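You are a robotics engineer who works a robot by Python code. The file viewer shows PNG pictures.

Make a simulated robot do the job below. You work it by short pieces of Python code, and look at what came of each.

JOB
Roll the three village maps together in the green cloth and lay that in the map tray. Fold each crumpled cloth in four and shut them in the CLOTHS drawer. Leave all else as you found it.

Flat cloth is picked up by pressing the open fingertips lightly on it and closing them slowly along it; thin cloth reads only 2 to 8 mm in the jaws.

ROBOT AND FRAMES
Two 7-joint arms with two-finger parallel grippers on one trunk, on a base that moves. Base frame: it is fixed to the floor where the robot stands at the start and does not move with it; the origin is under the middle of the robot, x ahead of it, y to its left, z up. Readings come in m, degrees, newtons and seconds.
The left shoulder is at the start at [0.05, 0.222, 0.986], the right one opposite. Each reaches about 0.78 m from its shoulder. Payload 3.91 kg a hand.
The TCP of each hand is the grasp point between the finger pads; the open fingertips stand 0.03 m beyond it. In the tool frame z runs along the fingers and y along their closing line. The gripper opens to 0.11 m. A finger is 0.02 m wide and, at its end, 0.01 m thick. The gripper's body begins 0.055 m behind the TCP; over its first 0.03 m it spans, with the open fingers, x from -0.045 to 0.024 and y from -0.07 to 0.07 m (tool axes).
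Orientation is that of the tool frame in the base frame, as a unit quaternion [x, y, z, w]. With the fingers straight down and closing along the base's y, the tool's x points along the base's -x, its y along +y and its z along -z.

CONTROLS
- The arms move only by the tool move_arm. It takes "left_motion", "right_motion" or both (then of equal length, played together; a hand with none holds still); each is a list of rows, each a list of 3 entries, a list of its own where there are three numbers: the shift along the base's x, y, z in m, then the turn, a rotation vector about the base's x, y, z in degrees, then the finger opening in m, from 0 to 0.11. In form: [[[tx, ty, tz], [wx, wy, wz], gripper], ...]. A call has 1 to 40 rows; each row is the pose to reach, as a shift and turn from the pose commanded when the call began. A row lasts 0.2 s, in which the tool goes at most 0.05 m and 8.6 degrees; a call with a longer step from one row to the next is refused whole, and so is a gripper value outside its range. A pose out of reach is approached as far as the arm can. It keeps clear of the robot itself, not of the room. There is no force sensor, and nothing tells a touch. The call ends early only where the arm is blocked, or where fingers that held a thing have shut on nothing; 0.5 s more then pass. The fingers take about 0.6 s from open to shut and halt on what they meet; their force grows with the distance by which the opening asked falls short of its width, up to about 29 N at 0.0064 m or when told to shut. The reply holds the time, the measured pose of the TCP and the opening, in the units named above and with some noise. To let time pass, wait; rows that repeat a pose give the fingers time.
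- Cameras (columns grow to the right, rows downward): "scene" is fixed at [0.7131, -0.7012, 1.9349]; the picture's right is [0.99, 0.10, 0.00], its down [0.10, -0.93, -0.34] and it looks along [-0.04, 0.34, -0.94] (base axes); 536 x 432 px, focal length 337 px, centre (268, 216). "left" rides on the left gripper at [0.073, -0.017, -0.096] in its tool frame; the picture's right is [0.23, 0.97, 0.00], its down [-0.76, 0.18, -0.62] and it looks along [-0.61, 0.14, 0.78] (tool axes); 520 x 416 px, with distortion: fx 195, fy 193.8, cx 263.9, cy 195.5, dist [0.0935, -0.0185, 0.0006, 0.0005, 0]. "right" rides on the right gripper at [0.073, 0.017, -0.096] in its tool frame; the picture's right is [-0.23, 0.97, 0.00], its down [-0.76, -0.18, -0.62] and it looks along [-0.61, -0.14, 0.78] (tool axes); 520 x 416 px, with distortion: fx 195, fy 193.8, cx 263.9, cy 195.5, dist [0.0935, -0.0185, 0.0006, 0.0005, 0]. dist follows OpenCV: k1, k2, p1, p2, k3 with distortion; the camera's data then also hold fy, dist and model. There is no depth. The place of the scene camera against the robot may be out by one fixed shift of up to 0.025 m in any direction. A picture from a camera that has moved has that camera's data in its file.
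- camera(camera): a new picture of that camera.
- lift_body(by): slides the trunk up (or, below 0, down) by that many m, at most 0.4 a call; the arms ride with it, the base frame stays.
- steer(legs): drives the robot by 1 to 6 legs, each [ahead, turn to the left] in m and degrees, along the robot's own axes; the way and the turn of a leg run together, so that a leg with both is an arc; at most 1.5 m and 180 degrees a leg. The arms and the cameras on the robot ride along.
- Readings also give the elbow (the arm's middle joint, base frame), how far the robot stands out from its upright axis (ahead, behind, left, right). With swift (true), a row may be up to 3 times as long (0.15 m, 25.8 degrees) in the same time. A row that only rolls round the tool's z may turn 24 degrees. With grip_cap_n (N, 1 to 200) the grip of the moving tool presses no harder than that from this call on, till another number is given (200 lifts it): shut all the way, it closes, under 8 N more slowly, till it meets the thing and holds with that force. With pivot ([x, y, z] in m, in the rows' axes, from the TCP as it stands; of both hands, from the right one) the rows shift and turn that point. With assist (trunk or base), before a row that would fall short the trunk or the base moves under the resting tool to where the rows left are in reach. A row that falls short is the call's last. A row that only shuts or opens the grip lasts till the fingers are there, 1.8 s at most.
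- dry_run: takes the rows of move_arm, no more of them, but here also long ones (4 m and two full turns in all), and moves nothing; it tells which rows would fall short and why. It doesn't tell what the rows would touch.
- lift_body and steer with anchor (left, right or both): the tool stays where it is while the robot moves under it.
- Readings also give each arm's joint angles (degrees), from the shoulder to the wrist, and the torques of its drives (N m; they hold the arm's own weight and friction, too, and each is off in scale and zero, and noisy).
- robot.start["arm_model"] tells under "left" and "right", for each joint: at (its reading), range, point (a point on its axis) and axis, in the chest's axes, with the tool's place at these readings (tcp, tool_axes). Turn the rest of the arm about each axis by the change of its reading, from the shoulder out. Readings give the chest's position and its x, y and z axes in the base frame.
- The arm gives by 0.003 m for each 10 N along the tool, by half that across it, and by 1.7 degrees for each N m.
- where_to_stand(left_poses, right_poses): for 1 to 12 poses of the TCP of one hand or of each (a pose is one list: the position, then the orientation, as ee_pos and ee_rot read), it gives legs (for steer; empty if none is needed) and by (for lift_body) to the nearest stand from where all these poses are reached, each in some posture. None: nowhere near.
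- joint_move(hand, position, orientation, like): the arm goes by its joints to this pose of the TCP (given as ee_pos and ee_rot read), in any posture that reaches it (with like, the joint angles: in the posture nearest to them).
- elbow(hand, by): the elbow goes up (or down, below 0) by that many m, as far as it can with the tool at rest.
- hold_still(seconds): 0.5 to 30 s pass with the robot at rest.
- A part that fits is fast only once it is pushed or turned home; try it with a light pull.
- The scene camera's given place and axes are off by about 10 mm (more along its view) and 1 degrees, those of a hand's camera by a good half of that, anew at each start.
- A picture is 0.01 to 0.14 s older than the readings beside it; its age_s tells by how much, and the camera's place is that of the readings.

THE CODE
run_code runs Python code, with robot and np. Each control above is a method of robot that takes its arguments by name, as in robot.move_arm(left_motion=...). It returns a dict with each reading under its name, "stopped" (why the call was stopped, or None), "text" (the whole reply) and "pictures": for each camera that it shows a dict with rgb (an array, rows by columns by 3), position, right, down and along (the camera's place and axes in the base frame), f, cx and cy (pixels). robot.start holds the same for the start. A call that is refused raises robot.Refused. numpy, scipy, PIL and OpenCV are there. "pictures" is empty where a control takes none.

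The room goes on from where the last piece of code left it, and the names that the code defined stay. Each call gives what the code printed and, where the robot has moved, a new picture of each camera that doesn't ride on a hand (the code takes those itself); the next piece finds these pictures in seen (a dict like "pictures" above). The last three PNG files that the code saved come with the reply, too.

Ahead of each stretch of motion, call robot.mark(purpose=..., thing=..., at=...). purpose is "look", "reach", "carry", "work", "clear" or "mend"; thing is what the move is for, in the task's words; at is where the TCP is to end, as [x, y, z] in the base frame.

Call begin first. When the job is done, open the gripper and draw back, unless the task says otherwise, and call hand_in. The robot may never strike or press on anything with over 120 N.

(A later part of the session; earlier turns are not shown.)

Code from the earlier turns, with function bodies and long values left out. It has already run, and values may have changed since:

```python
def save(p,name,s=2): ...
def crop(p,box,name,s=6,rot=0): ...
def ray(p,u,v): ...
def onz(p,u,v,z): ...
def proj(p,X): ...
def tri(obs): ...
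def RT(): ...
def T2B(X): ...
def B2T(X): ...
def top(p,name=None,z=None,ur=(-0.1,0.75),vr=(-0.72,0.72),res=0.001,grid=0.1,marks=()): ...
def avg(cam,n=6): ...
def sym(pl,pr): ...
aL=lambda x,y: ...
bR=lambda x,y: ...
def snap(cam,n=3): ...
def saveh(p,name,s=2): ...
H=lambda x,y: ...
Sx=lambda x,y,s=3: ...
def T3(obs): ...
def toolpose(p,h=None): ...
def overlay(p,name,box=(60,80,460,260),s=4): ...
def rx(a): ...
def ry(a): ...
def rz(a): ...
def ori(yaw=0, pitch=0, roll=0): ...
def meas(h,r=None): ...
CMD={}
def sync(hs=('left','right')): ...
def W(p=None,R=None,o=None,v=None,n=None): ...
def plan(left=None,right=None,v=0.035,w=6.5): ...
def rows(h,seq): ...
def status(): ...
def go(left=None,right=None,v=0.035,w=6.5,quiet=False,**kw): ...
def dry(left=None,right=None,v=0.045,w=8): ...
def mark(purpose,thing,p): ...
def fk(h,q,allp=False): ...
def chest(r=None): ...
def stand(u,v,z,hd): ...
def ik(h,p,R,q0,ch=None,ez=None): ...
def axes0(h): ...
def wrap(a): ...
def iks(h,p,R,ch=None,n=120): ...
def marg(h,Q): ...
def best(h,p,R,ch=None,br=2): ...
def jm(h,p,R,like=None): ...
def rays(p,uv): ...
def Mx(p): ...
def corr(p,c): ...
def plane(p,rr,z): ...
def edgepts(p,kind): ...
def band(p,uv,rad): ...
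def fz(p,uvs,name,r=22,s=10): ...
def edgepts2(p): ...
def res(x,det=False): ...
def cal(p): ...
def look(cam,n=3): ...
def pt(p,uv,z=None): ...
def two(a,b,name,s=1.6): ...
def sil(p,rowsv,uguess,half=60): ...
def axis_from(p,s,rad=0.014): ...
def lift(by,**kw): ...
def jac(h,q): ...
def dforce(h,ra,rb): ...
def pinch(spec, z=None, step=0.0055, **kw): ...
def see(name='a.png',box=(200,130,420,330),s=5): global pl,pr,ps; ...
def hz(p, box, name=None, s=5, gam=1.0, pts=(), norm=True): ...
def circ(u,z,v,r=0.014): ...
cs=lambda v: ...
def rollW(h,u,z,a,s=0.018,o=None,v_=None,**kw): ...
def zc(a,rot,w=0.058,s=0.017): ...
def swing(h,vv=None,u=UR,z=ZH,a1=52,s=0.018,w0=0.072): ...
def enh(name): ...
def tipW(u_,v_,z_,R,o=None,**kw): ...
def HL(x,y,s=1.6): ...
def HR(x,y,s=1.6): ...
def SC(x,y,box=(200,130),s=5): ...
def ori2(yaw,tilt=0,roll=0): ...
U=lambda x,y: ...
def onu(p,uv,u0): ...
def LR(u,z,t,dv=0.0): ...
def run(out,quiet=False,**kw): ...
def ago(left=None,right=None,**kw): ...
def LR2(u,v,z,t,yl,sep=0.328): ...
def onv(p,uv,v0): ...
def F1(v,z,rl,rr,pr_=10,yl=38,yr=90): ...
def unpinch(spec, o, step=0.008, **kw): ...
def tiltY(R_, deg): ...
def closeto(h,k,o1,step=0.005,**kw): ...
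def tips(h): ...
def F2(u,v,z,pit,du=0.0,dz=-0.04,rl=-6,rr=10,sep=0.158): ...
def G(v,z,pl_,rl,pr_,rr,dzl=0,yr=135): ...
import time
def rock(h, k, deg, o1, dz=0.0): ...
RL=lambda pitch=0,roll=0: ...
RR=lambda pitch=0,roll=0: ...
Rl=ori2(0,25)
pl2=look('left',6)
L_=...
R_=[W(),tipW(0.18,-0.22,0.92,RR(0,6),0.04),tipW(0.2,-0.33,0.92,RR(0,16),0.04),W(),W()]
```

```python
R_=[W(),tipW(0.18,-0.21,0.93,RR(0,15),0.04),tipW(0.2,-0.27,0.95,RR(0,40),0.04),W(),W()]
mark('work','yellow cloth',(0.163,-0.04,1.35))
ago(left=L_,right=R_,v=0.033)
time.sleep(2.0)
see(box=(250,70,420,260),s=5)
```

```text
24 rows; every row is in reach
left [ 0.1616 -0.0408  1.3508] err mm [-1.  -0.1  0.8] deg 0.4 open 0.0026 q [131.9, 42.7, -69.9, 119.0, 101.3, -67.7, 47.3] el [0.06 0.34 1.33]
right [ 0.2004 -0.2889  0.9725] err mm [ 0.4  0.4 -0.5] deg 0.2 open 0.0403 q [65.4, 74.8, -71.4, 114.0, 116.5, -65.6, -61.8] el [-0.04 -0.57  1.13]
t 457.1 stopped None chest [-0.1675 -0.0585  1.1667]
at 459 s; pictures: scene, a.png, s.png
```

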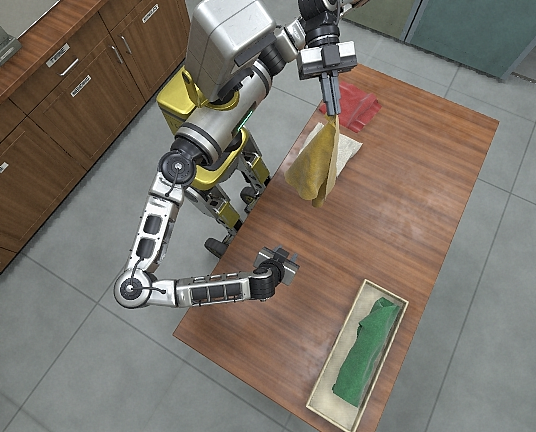

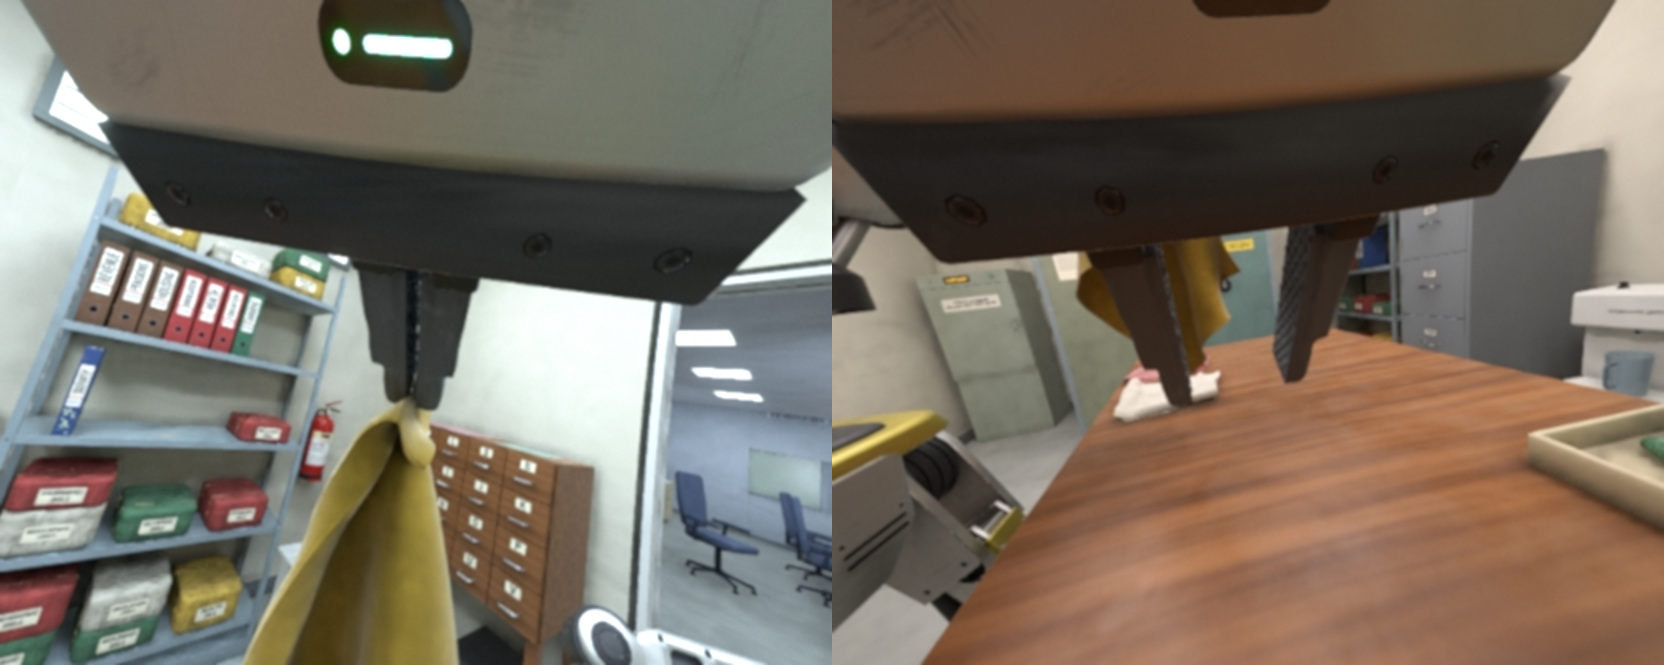

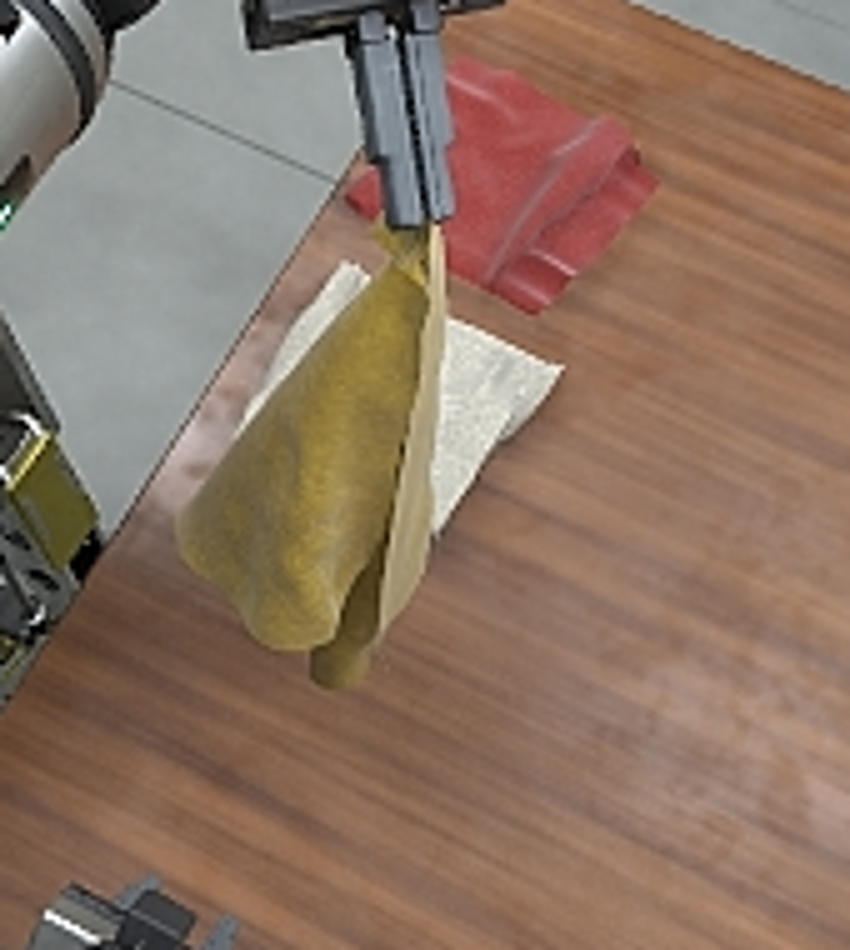

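```python
pr=look('right',6); hz(pr,(140,135,280,250),'z.png',s=8,gam=0.7)
pl=look('left',6); hz(pl,(130,230,320,416),'z2.png',s=5,gam=0.8)
ps=look('scene',10); hz(ps,(275,105,355,215),'z3.png',s=10,gam=0.8);
```

```text
at 463 s; pictures: z.png, z2.png, z3.png
```

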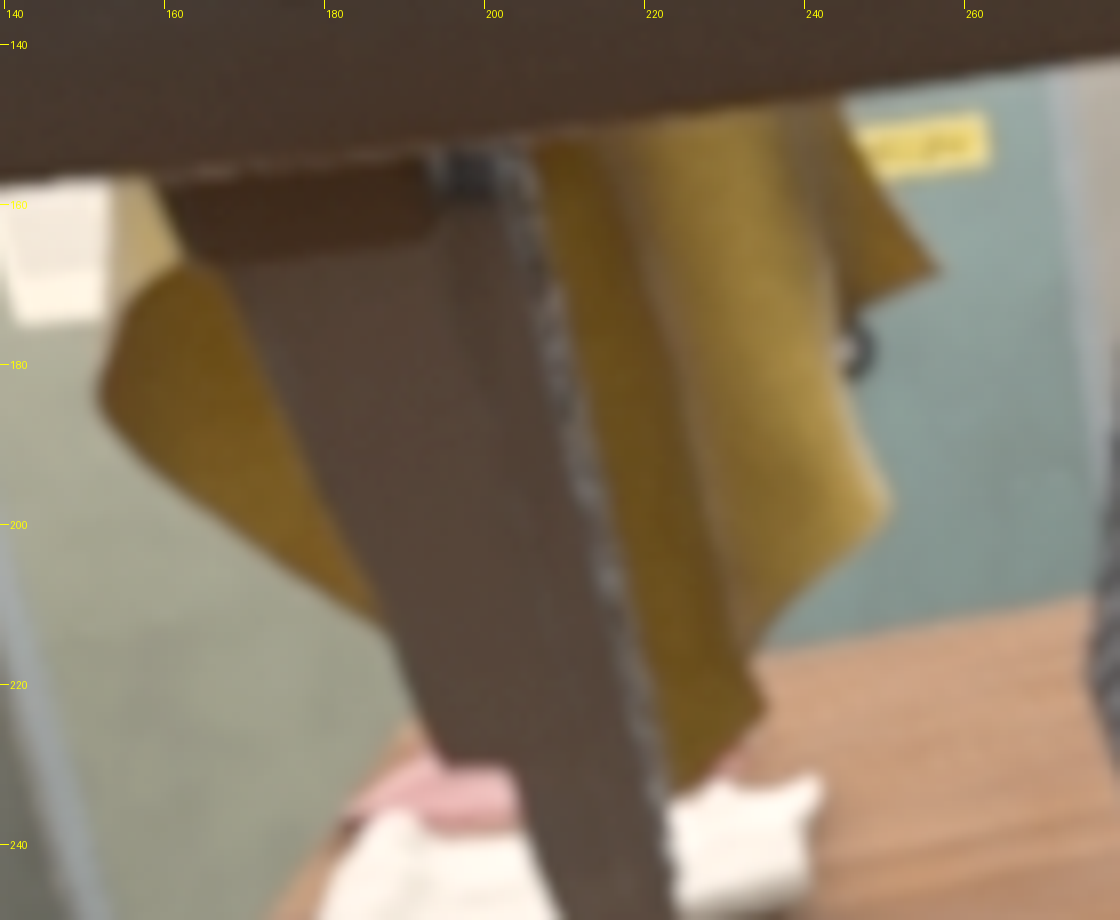

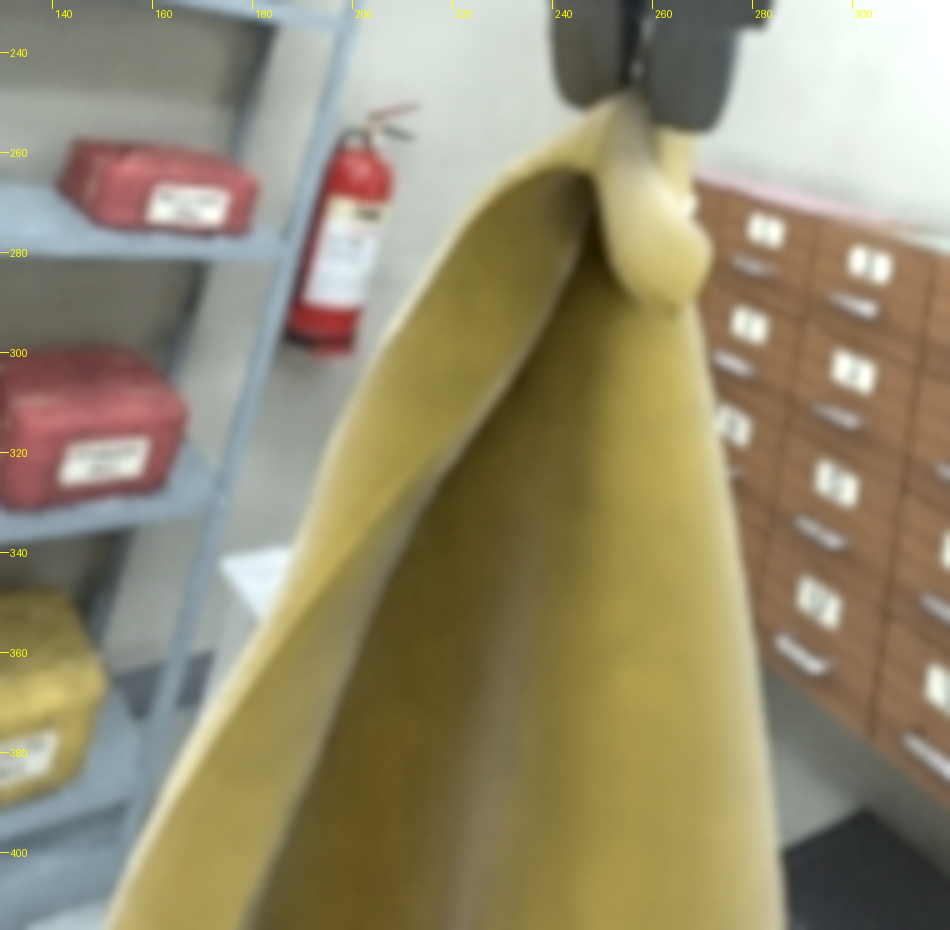

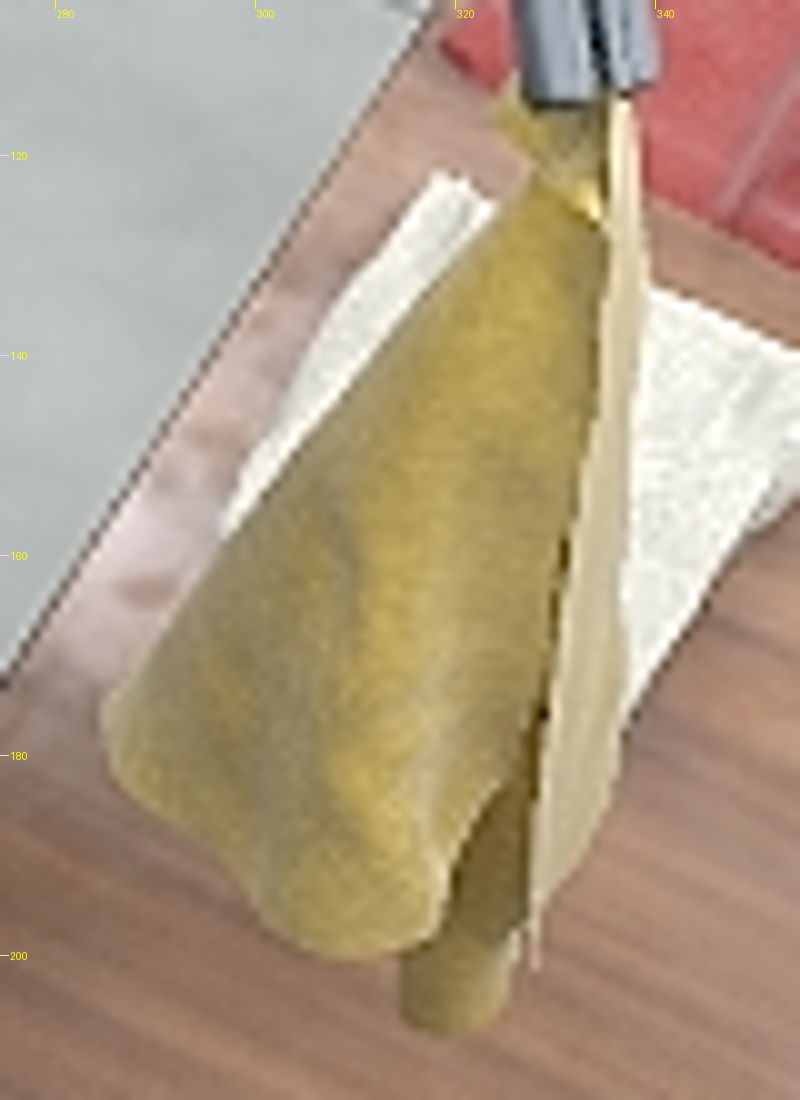

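```python
print('tip',T3([(pr,*U(257,168)),(ps,328,201)]))
for nm,a in (('r bump',(251,198)),('r low',(235.5,223)),('r left',(152,184))):
    for nm2,b in (('tip',(328,201)),('s1',(309,200)),('s2',(319,208)),('s3',(285,178)),('s4',(336,182)),('s5',(324,183))):
        X,res=T3([(pr,*U(*a)),(ps,*b)])
        if res[0]<0.008: print(nm,nm2,X,res)
for nm2,b in (('s1',(309,200)),('s2',(319,208)),('s3',(285,178)),('s4',(336,182)),('s5',(324,183)),('s6',(337,168))):
    print(nm2,T3([(pr,*U(257,168)),(ps,*b)]))
print(B2T(pr['position']),B2T(ps['position']),B2T(pl['position']))
```

```text
tip (array([ 0.2421, -0.0918,  1.0047]), [0.0044, 0.0044])
r bump tip [ 0.2341 -0.0681  0.9564] [0.0008, 0.0008]
r bump s2 [ 0.2246 -0.1055  0.9608] [0.0031, 0.0031]
r low s5 [0.1968 0.0085 0.9019] [0.0061, 0.0061]
r left s3 [ 0.0895 -0.0854  1.0018] [0.0006, 0.0006]
s1 (array([ 0.2138, -0.1238,  1.0076]), [0.0262, 0.0262])
s2 (array([ 0.2322, -0.1252,  1.0038]), [0.0076, 0.0076])
s3 (array([ 0.1691, -0.1188,  1.0239]), [0.0738, 0.0738])
s4 (array([ 0.2452, -0.0291,  1.0092]), [0.0141, 0.0141])
s5 (array([ 0.2277, -0.0542,  1.0107]), [0.0265, 0.0265])
s6 (array([0.24  , 0.0085, 1.0136]), [0.027, 0.027])
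[ 0.1827 -0.406   0.9903] [ 0.2939 -0.5146  1.9197] [0.0714 0.0401 1.3301]
at 463 s; pictures: none, as the robot has not moved
```

```python
pr0=pr; ps0=ps
mark('reach','yellow cloth corner',(0.245,-0.10,1.02))
ago(right=[tipW(0.225,-0.22,0.99,RR(0,60),0.035),tipW(0.248,-0.15,1.016,RR(0,78),0.03)],w=7.5)
pr=look('right',5); hz(pr,(140,135,340,330),'z.png',s=5,gam=0.7)
ps=look('scene',6); hz(ps,(275,150,355,250),'z3.png',s=10,gam=0.8);
```

```text
6 rows; every row is in reach
left [ 0.1618 -0.0403  1.3503] err mm [-0.8  0.4  0.3] deg 0.4 open 0.0026 q [131.8, 42.7, -69.9, 119.0, 101.4, -67.8, 47.2] el [0.06 0.35 1.33]
right [ 0.2483 -0.1789  1.0221] err mm [ 0.3  0.4 -0.1] deg 0.3 open 0.0302 q [55.5, 59.0, -65.5, 103.4, 147.8, -51.1, -82.5] el [ 0.01 -0.53  1.08]
t 464.4 stopped None chest [-0.1677 -0.0585  1.1663]
at 464 s; pictures: scene, z.png, z3.png
```

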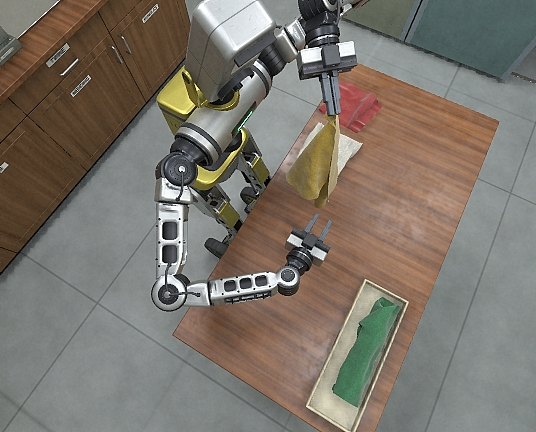

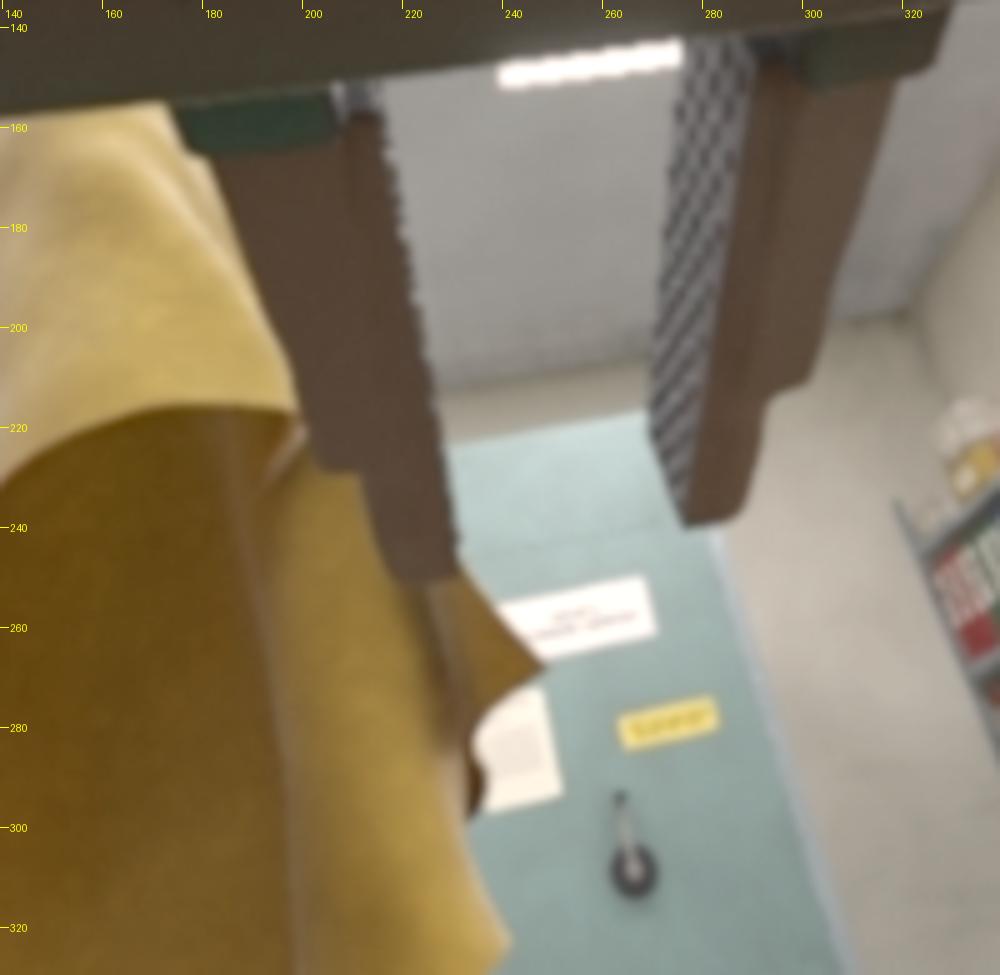

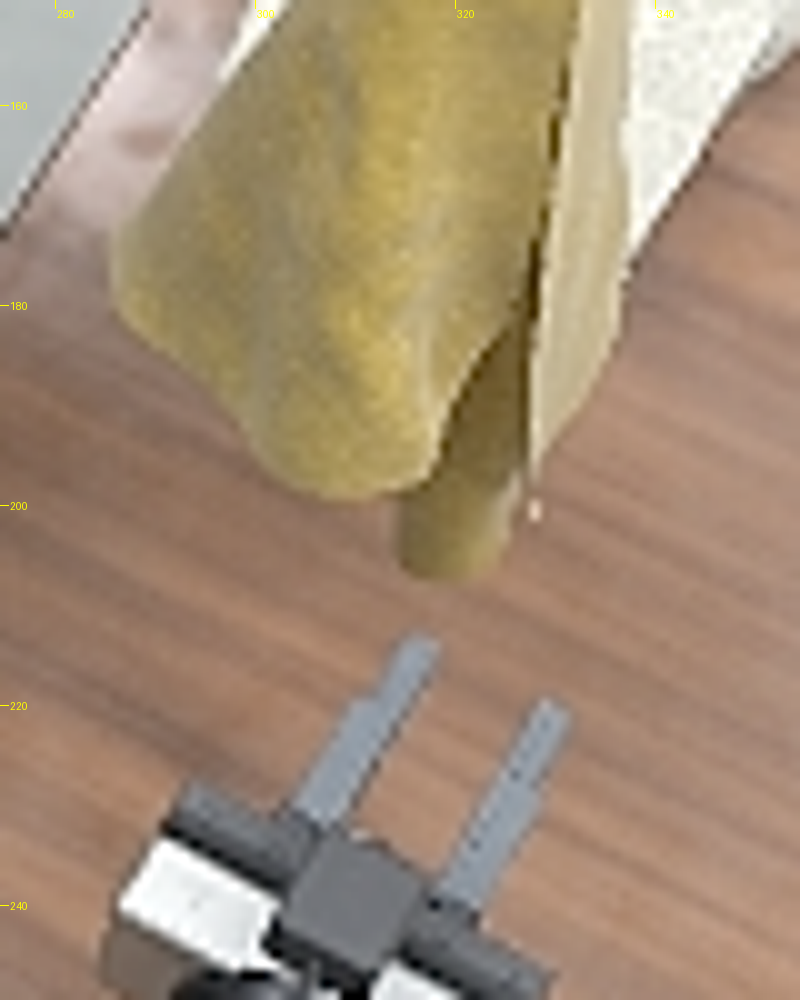

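```python
print('rr',T3([(pr0,*U(257,168)),(pr,*U(249,268))]))
print('rs',T3([(pr,*U(249,268)),(ps,328,201.5)]))
print('all',T3([(pr0,*U(257,168)),(pr,*U(249,268)),(ps,328,201.5)]))
print('flute',T3([(pr0,*U(251,198)),(pr,*U(242,323))]))
print('finger tips in scene',[onv(ps,q,-0.15) for q in ((316.5,213),(329.5,219.5))]); tips('right')
for v_ in (-0.09,-0.08,-0.07,-0.06): print(v_, onv(pr,U(249,268),v_), onv(pr,U(231,247),v_), onv(pr,U(229,262),v_), onv(pr,U(234,281),v_))
print('rim1', T3([(pr,*U(231,247)),(ps,328,186)]), T3([(pr,*U(231,247)),(ps,328.5,180)]), T3([(pr,*U(231,247)),(ps,328,192)]))
```

```text
rr (array([ 0.2444, -0.1018,  1.0036]), [0.0002, 0.0002])
rs (array([ 0.2417, -0.0928,  1.0056]), [0.0032, 0.0032])
all (array([ 0.2432, -0.0932,  1.005 ]), [0.0032, 0.0017, 0.0047])
flute (array([ 0.2289, -0.1024,  0.9612]), [0.0014, 0.0014])
finger tips in scene [array([ 0.2272, -0.15  ,  1.0261]), array([ 0.2681, -0.15  ,  1.0274])]
right tilt deg (+y finger lower) 0.17 tilt x 56.00 +y tip [ 0.2293 -0.1495  1.0157] -y tip [ 0.2675 -0.1496  1.0158]
-0.09 [ 0.2451 -0.09    1.006 ] [ 0.2318 -0.09    1.0308] [ 0.2272 -0.09    1.016 ] [ 0.2288 -0.09    0.9973]
-0.08 [ 0.2459 -0.08    1.0082] [ 0.2319 -0.08    1.0343] [ 0.2271 -0.08    1.0187] [ 0.2288 -0.08    0.999 ]
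-0.07 [ 0.2467 -0.07    1.0103] [ 0.2319 -0.07    1.0378] [ 0.2269 -0.07    1.0214] [ 0.2287 -0.07    1.0007]
-0.06 [ 0.2475 -0.06    1.0125] [ 0.232  -0.06    1.0412] [ 0.2268 -0.06    1.0241] [ 0.2286 -0.06    1.0024]
rim1 (array([ 0.2255, -0.0648,  1.0401]), [0.0065, 0.0065]) (array([ 0.2222, -0.0498,  1.0456]), [0.0099, 0.0099]) (array([ 0.2295, -0.0792,  1.0347]), [0.0024, 0.0024])
at 464 s; pictures: none, as the robot has not moved
```

```python
Rr=rz(14)@RR(0,80)
ago(right=[tipW(0.251,-0.115,1.015,Rr,0.026,v=0.02),tipW(0.2415,-0.078,1.014,Rr,0.026,v=0.012)])
pr=look('right',5); hz(pr,(170,135,340,330),'z.png',s=5,gam=0.7)
ps=look('scene',6); hz(ps,(275,150,355,250),'z3.png',s=10,gam=0.8);
```

```text
6 rows; every row is in reach
left [ 0.162  -0.0402  1.3501] err mm [-0.6  0.5  0.1] deg 0.4 open 0.0026 q [131.9, 42.7, -69.8, 118.9, 101.4, -67.8, 47.1] el [0.06 0.35 1.32]
right [ 0.2491 -0.1066  1.0189] err mm [ 0.4  0.1 -0.3] deg 0.3 open 0.0264 q [56.1, 41.3, -63.1, 92.6, 141.6, -62.5, -80.1] el [ 0.07 -0.47  1.04]
t 466.0 stopped None chest [-0.1674 -0.0584  1.1659]
at 467 s; pictures: scene, z.png, z3.png
```

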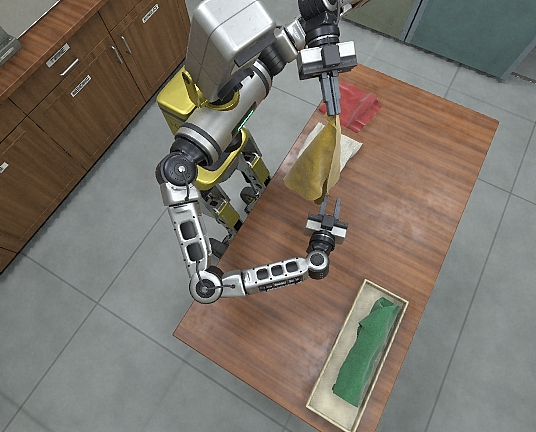

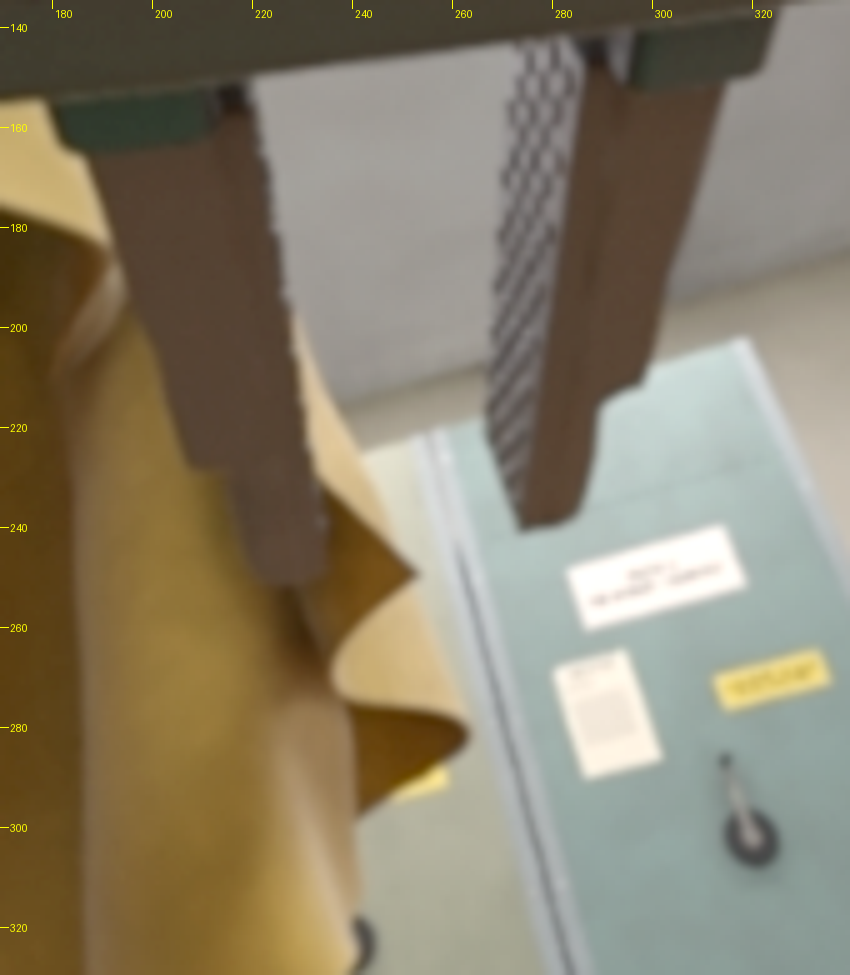

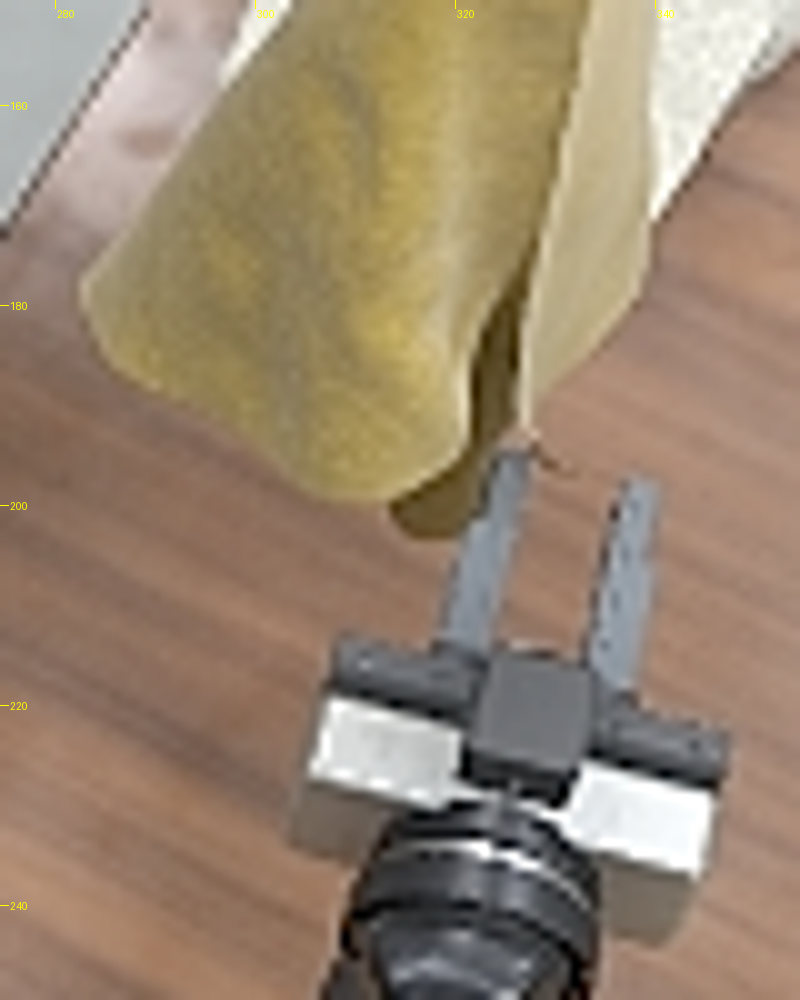

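```python
Rr=rz(32)@RR(0,80)
mark('mend','yellow cloth corner',(0.255,-0.115,1.018))
ago(right=[tipW(0.246,-0.098,1.013,rz(22)@RR(0,80),0.03,v=0.015),tipW(0.243,-0.105,1.012,Rr,0.034,v=0.012)])
time.sleep(1.0)
pr1=pr; pr=look('right',5); hz(pr,(170,135,340,330),'z.png',s=5,gam=0.7)
ps=look('scene',6); hz(ps,(275,150,355,250),'z3.png',s=10,gam=0.8);
```

```text
3 rows; every row is in reach
left [ 0.1619 -0.0403  1.3502] err mm [-0.7  0.4  0.2] deg 0.4 open 0.0026 q [131.9, 42.7, -69.8, 118.9, 101.4, -67.8, 47.1] el [0.06 0.35 1.33]
right [ 0.259  -0.1294  1.0167] err mm [ 0.3  0.7 -0.5] deg 0.1 open 0.0343 q [61.4, 31.6, -63.4, 72.4, 143.9, -89.5, -87.8] el [ 0.11 -0.43  1.05]
t 467.7 stopped None chest [-0.1675 -0.0584  1.1659]
at 469 s; pictures: scene, z.png, z3.png
```

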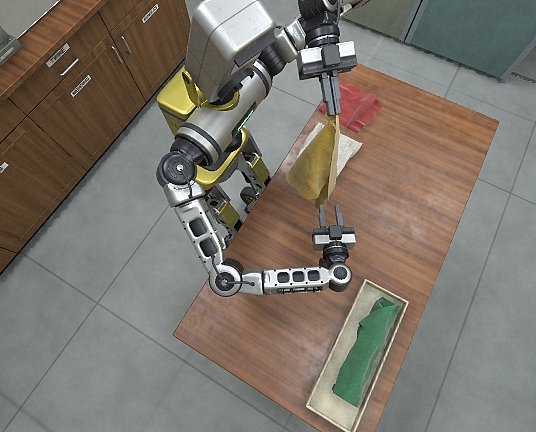

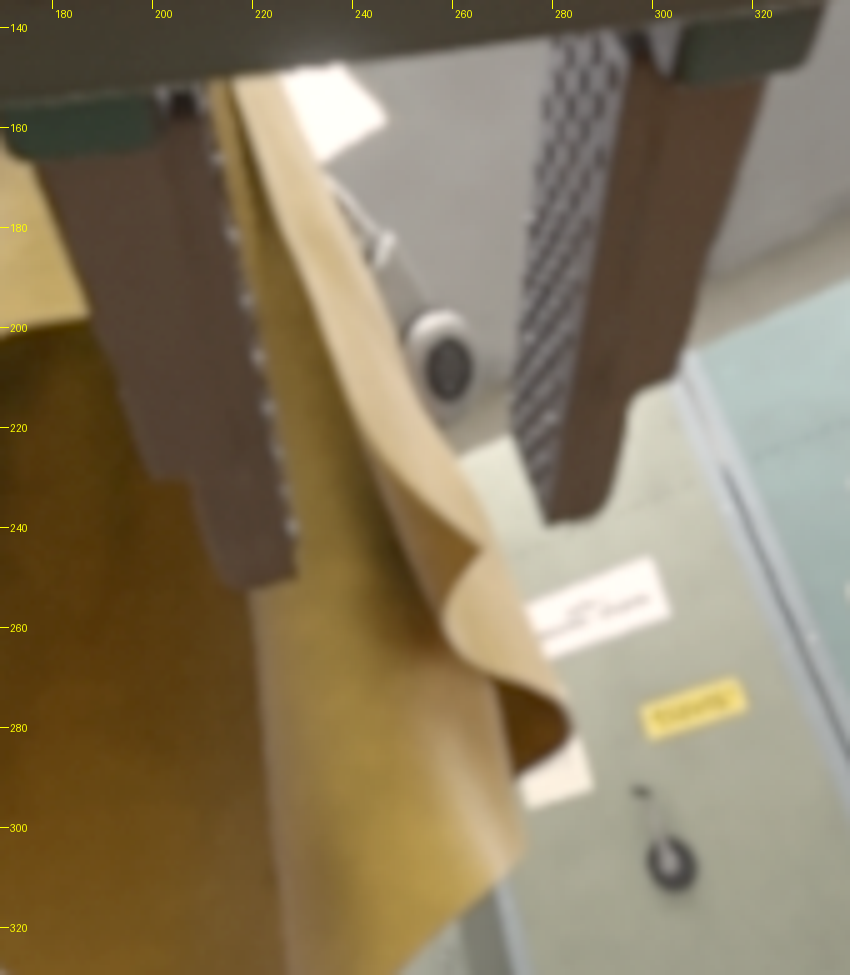

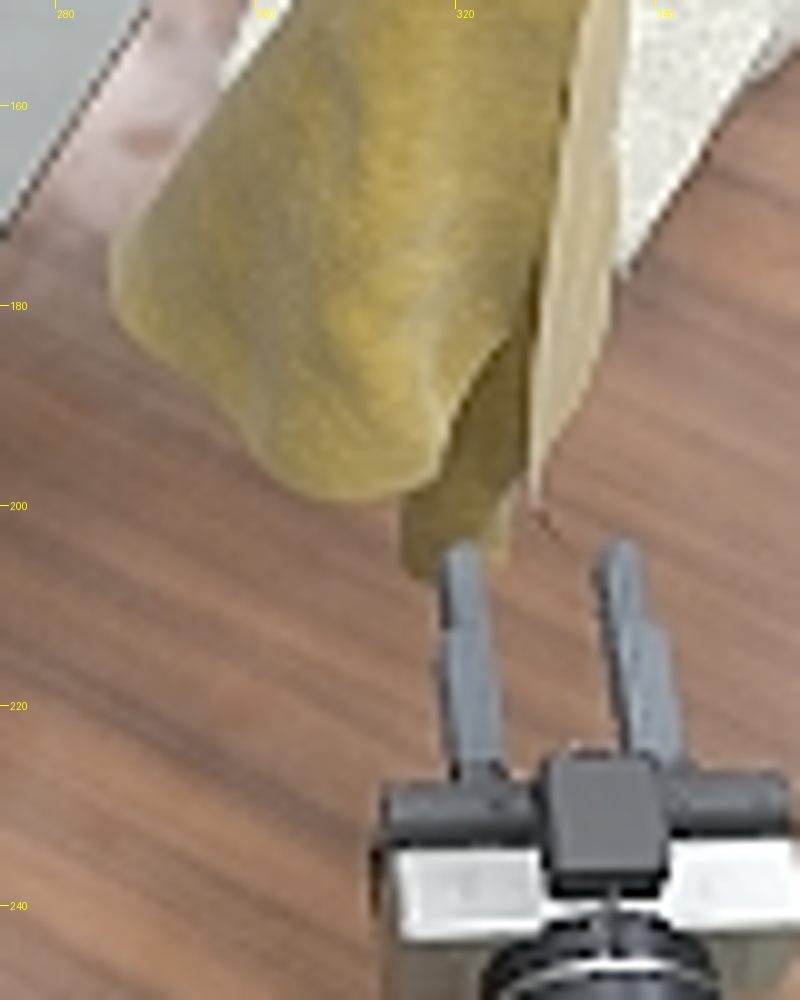

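```python
p,R_,o=CMD['right']
mark('reach','yellow cloth corner',p+0.024*R_[:,2])
ago(right=[W(p+0.025*R_[:,2]-0.002*R_[:,1]+[0,0,0.003],R_,0.026,v=0.009)])
time.sleep(0.5)
pr=look('right',5); hz(pr,(170,135,340,330),'z.png',s=5,gam=0.7)
ps=look('scene',6); hz(ps,(275,150,355,250),'z3.png',s=10,gam=0.8);
```

```text
3 rows; every row is in reach
left [ 0.1621 -0.0402  1.3501] err mm [-0.5  0.5  0.1] deg 0.3 open 0.0026 q [131.7, 42.9, -69.9, 119.2, 101.2, -67.6, 47.3] el [0.06 0.35 1.33]
right [ 0.2473 -0.1074  1.0157] err mm [-0.1  0.7 -0.2] deg 0.1 open 0.0264 q [60.9, 31.1, -65.0, 76.2, 143.8, -85.1, -86.8] el [ 0.11 -0.43  1.05]
t 470.4 stopped None chest [-0.1675 -0.0584  1.1676]
at 470 s; pictures: scene, z.png, z3.png
```

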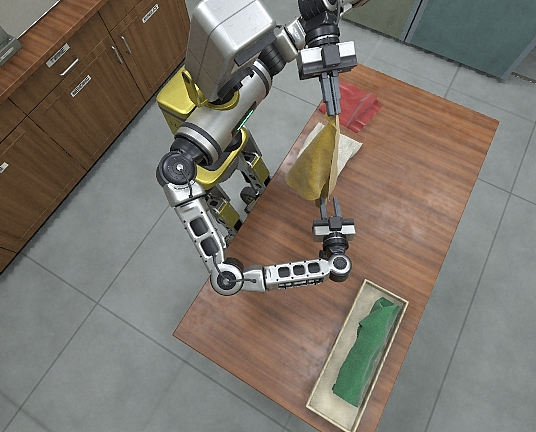

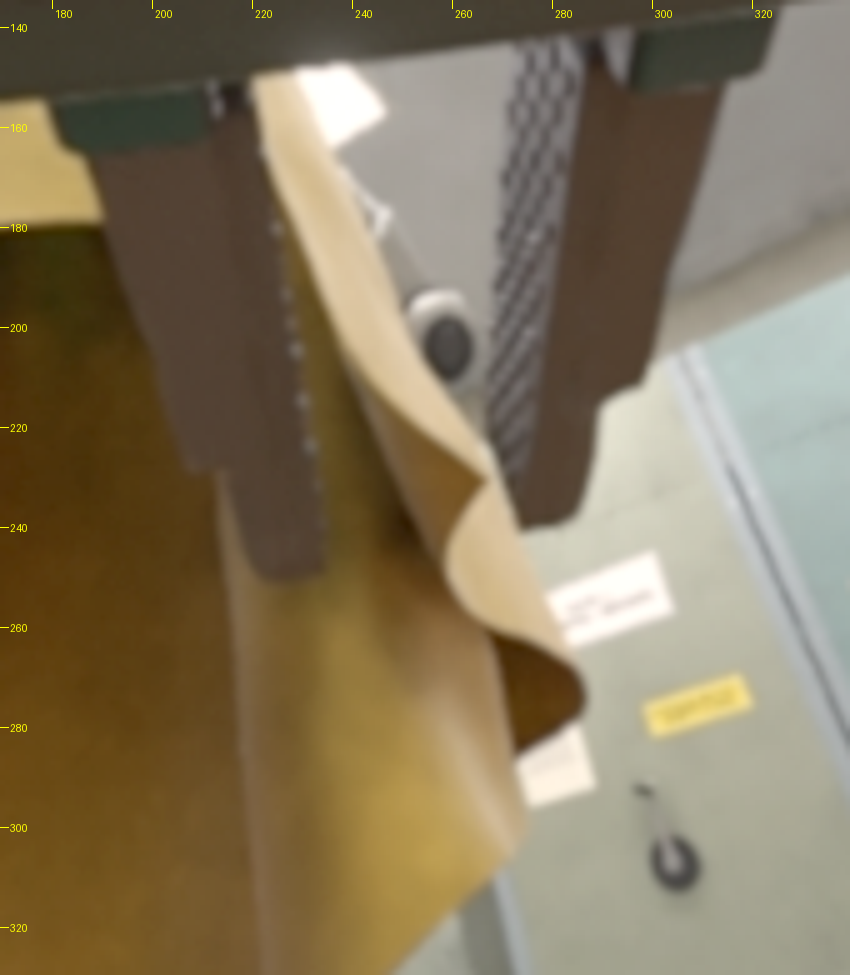

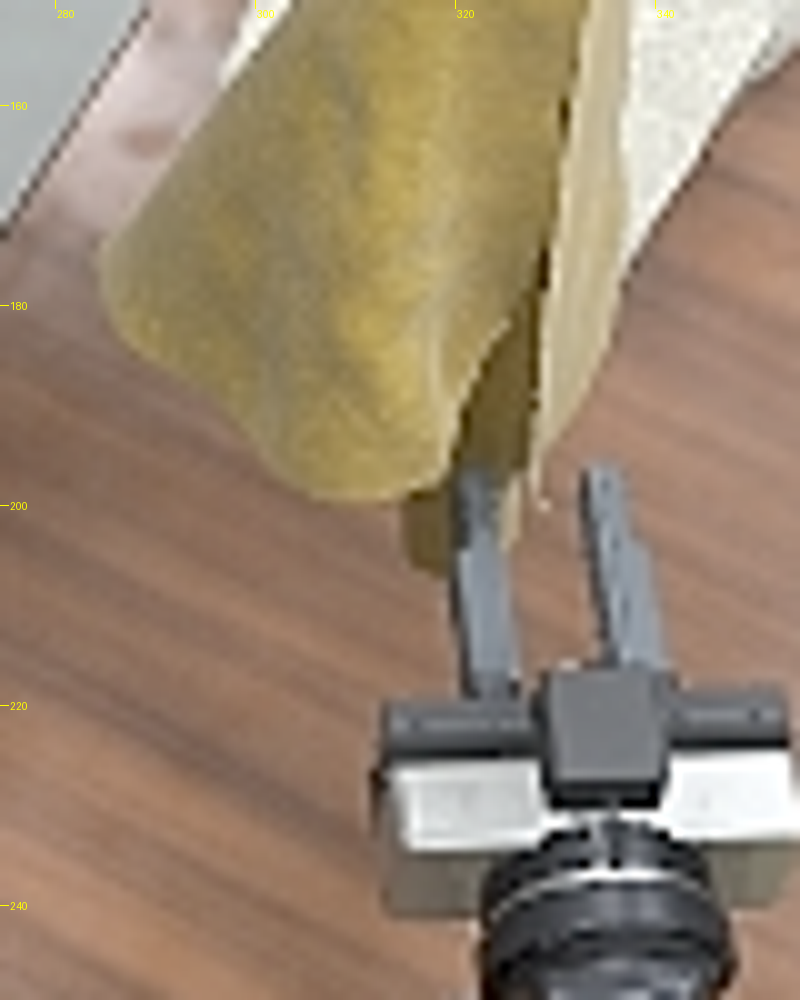

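```python
p,R_,o=CMD['right']
X,res=T3([(pr,*U(267,231)),(ps,329,201.5)]); print(X,res,'tool',R_.T@(X-p))
p1=p+0.007*R_[:,2]-0.002*R_[:,1]; p2=p+0.011*R_[:,2]-0.003*R_[:,1]
run({'right':[(p1,R_,0.02),(p2,R_,0.014),(p2,R_,0.012),(p2,R_,0.0),(p2,R_,0.0)]})
pr=look('right',5); hz(pr,(170,135,340,330),'z.png',s=5,gam=0.7)
ps=look('scene',6); hz(ps,(275,150,355,250),'z3.png',s=10,gam=0.8);
```

```text
[ 0.2433 -0.0901  1.0054] [0.0023, 0.0023] tool [ 0.0073 -0.0061  0.0189]
left [ 0.162  -0.0402  1.3501] err mm [-0.6  0.5  0.1] deg 0.4 open 0.0026 q [131.7, 42.8, -69.9, 119.2, 101.2, -67.6, 47.3] el [0.06 0.35 1.33]
right [ 0.2443 -0.097   1.0136] err mm [ 0.2  0.4 -0.4] deg 0.2 open 0.0019 q [60.4, 30.1, -65.1, 76.8, 143.1, -83.7, -86.4] el [ 0.11 -0.42  1.04]
t 476.6 stopped None chest [-0.1675 -0.0584  1.1676]
at 477 s; pictures: scene, z.png, z3.png
```

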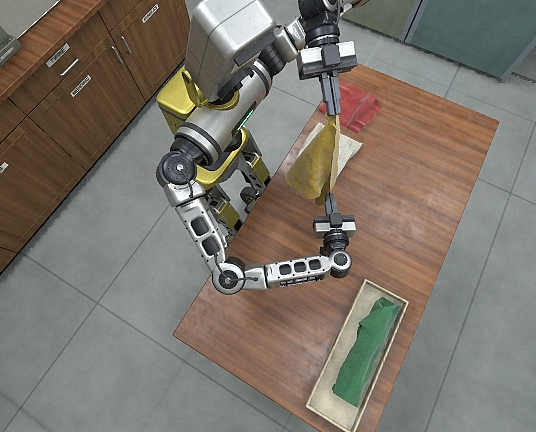

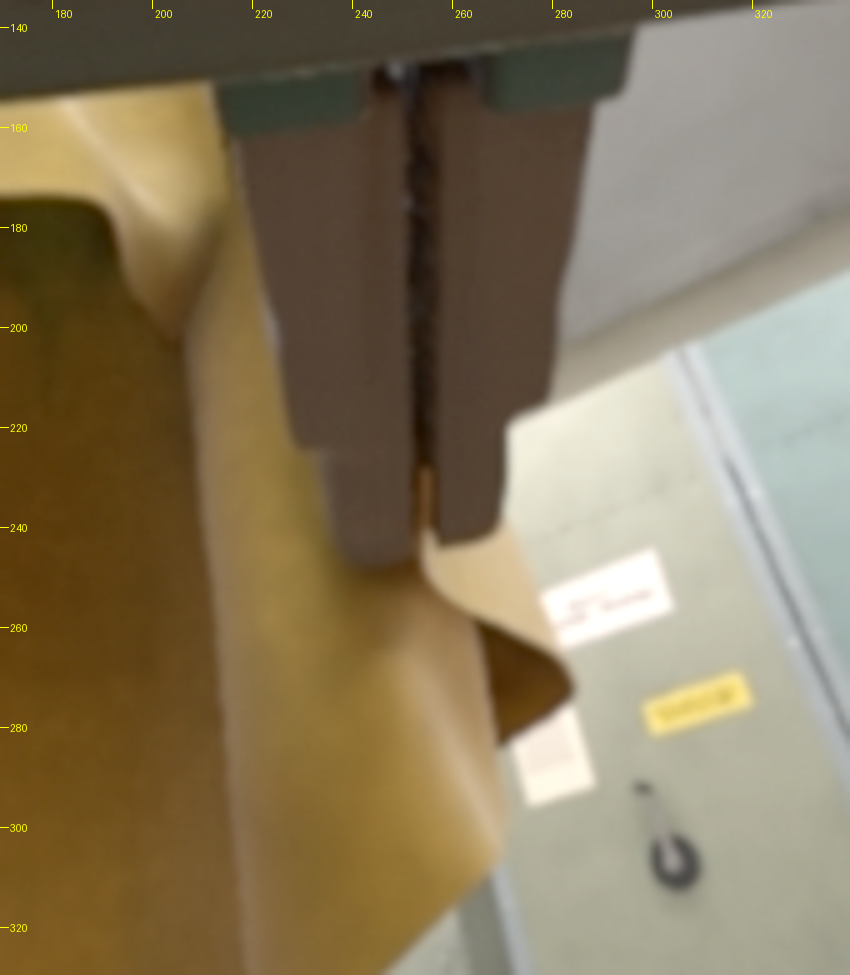

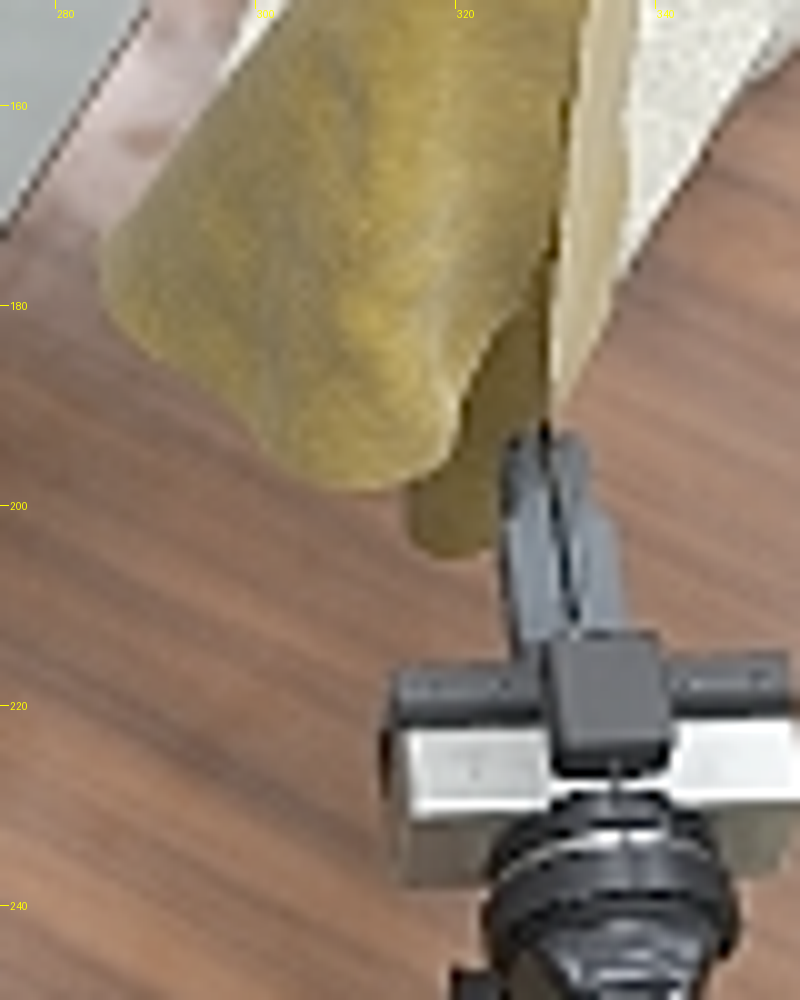

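```python
L_=[tipW(0.115,-0.12,1.32,ori(-70,12,-48),0.0),tipW(0.088,-0.21,1.245,RL(2,-42),0.0),tipW(0.085,-0.255,1.172,RL(0,-36),0.0,v=0.022)]
R_=[tipW(0.30,-0.13,1.078,ori(135,0,60),0.0),tipW(0.385,-0.21,1.165,ori(162,12,36),0.0),tipW(0.40,-0.255,1.172,ori(175,20,22),0.0)]
out=plan(L_,R_,0.03,6.5)
print([round(float(np.linalg.norm(a[0]+0.03*a[1][:,2]-b[0]-0.03*b[1][:,2])),3) for a,b in zip(out['left'],out['right'])])
dry(left=L_,right=R_);
```

```text
[0.326, 0.321, 0.316, 0.312, 0.309, 0.307, 0.306, 0.305, 0.302, 0.3, 0.298, 0.299, 0.302, 0.305, 0.308, 0.309, 0.31, 0.313, 0.315]
18 rows; every row is in reach
at 477 s; pictures: scene
```

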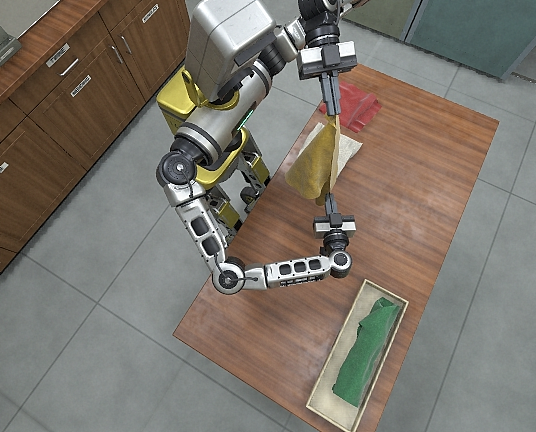

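```python
mark('work','yellow cloth',(0.39,-0.266,1.198))
go(left=L_,right=R_,v=0.03)
time.sleep(2.0)
see(box=(210,140,400,310),s=6)
```

```text
left [ 0.0849 -0.237   1.196 ] err mm [-0.1  0.3 -0.3] deg 0.3 open 0.0026 q [118.5, 3.5, -77.9, 103.8, 109.8, -61.0, 19.0] el [0.15 0.15 1.31]
right [ 0.3913 -0.2659  1.1975] err mm [ 0.8  0.3 -0.6] deg 0.2 open 0.0019 q [98.9, 37.6, -64.6, 71.7, 95.1, -92.9, -143.1] el [ 0.11 -0.46  1.21]
t 480.9 stopped None chest [-0.1672 -0.0583  1.1667]
at 483 s; pictures: scene, a.png, s.png
```

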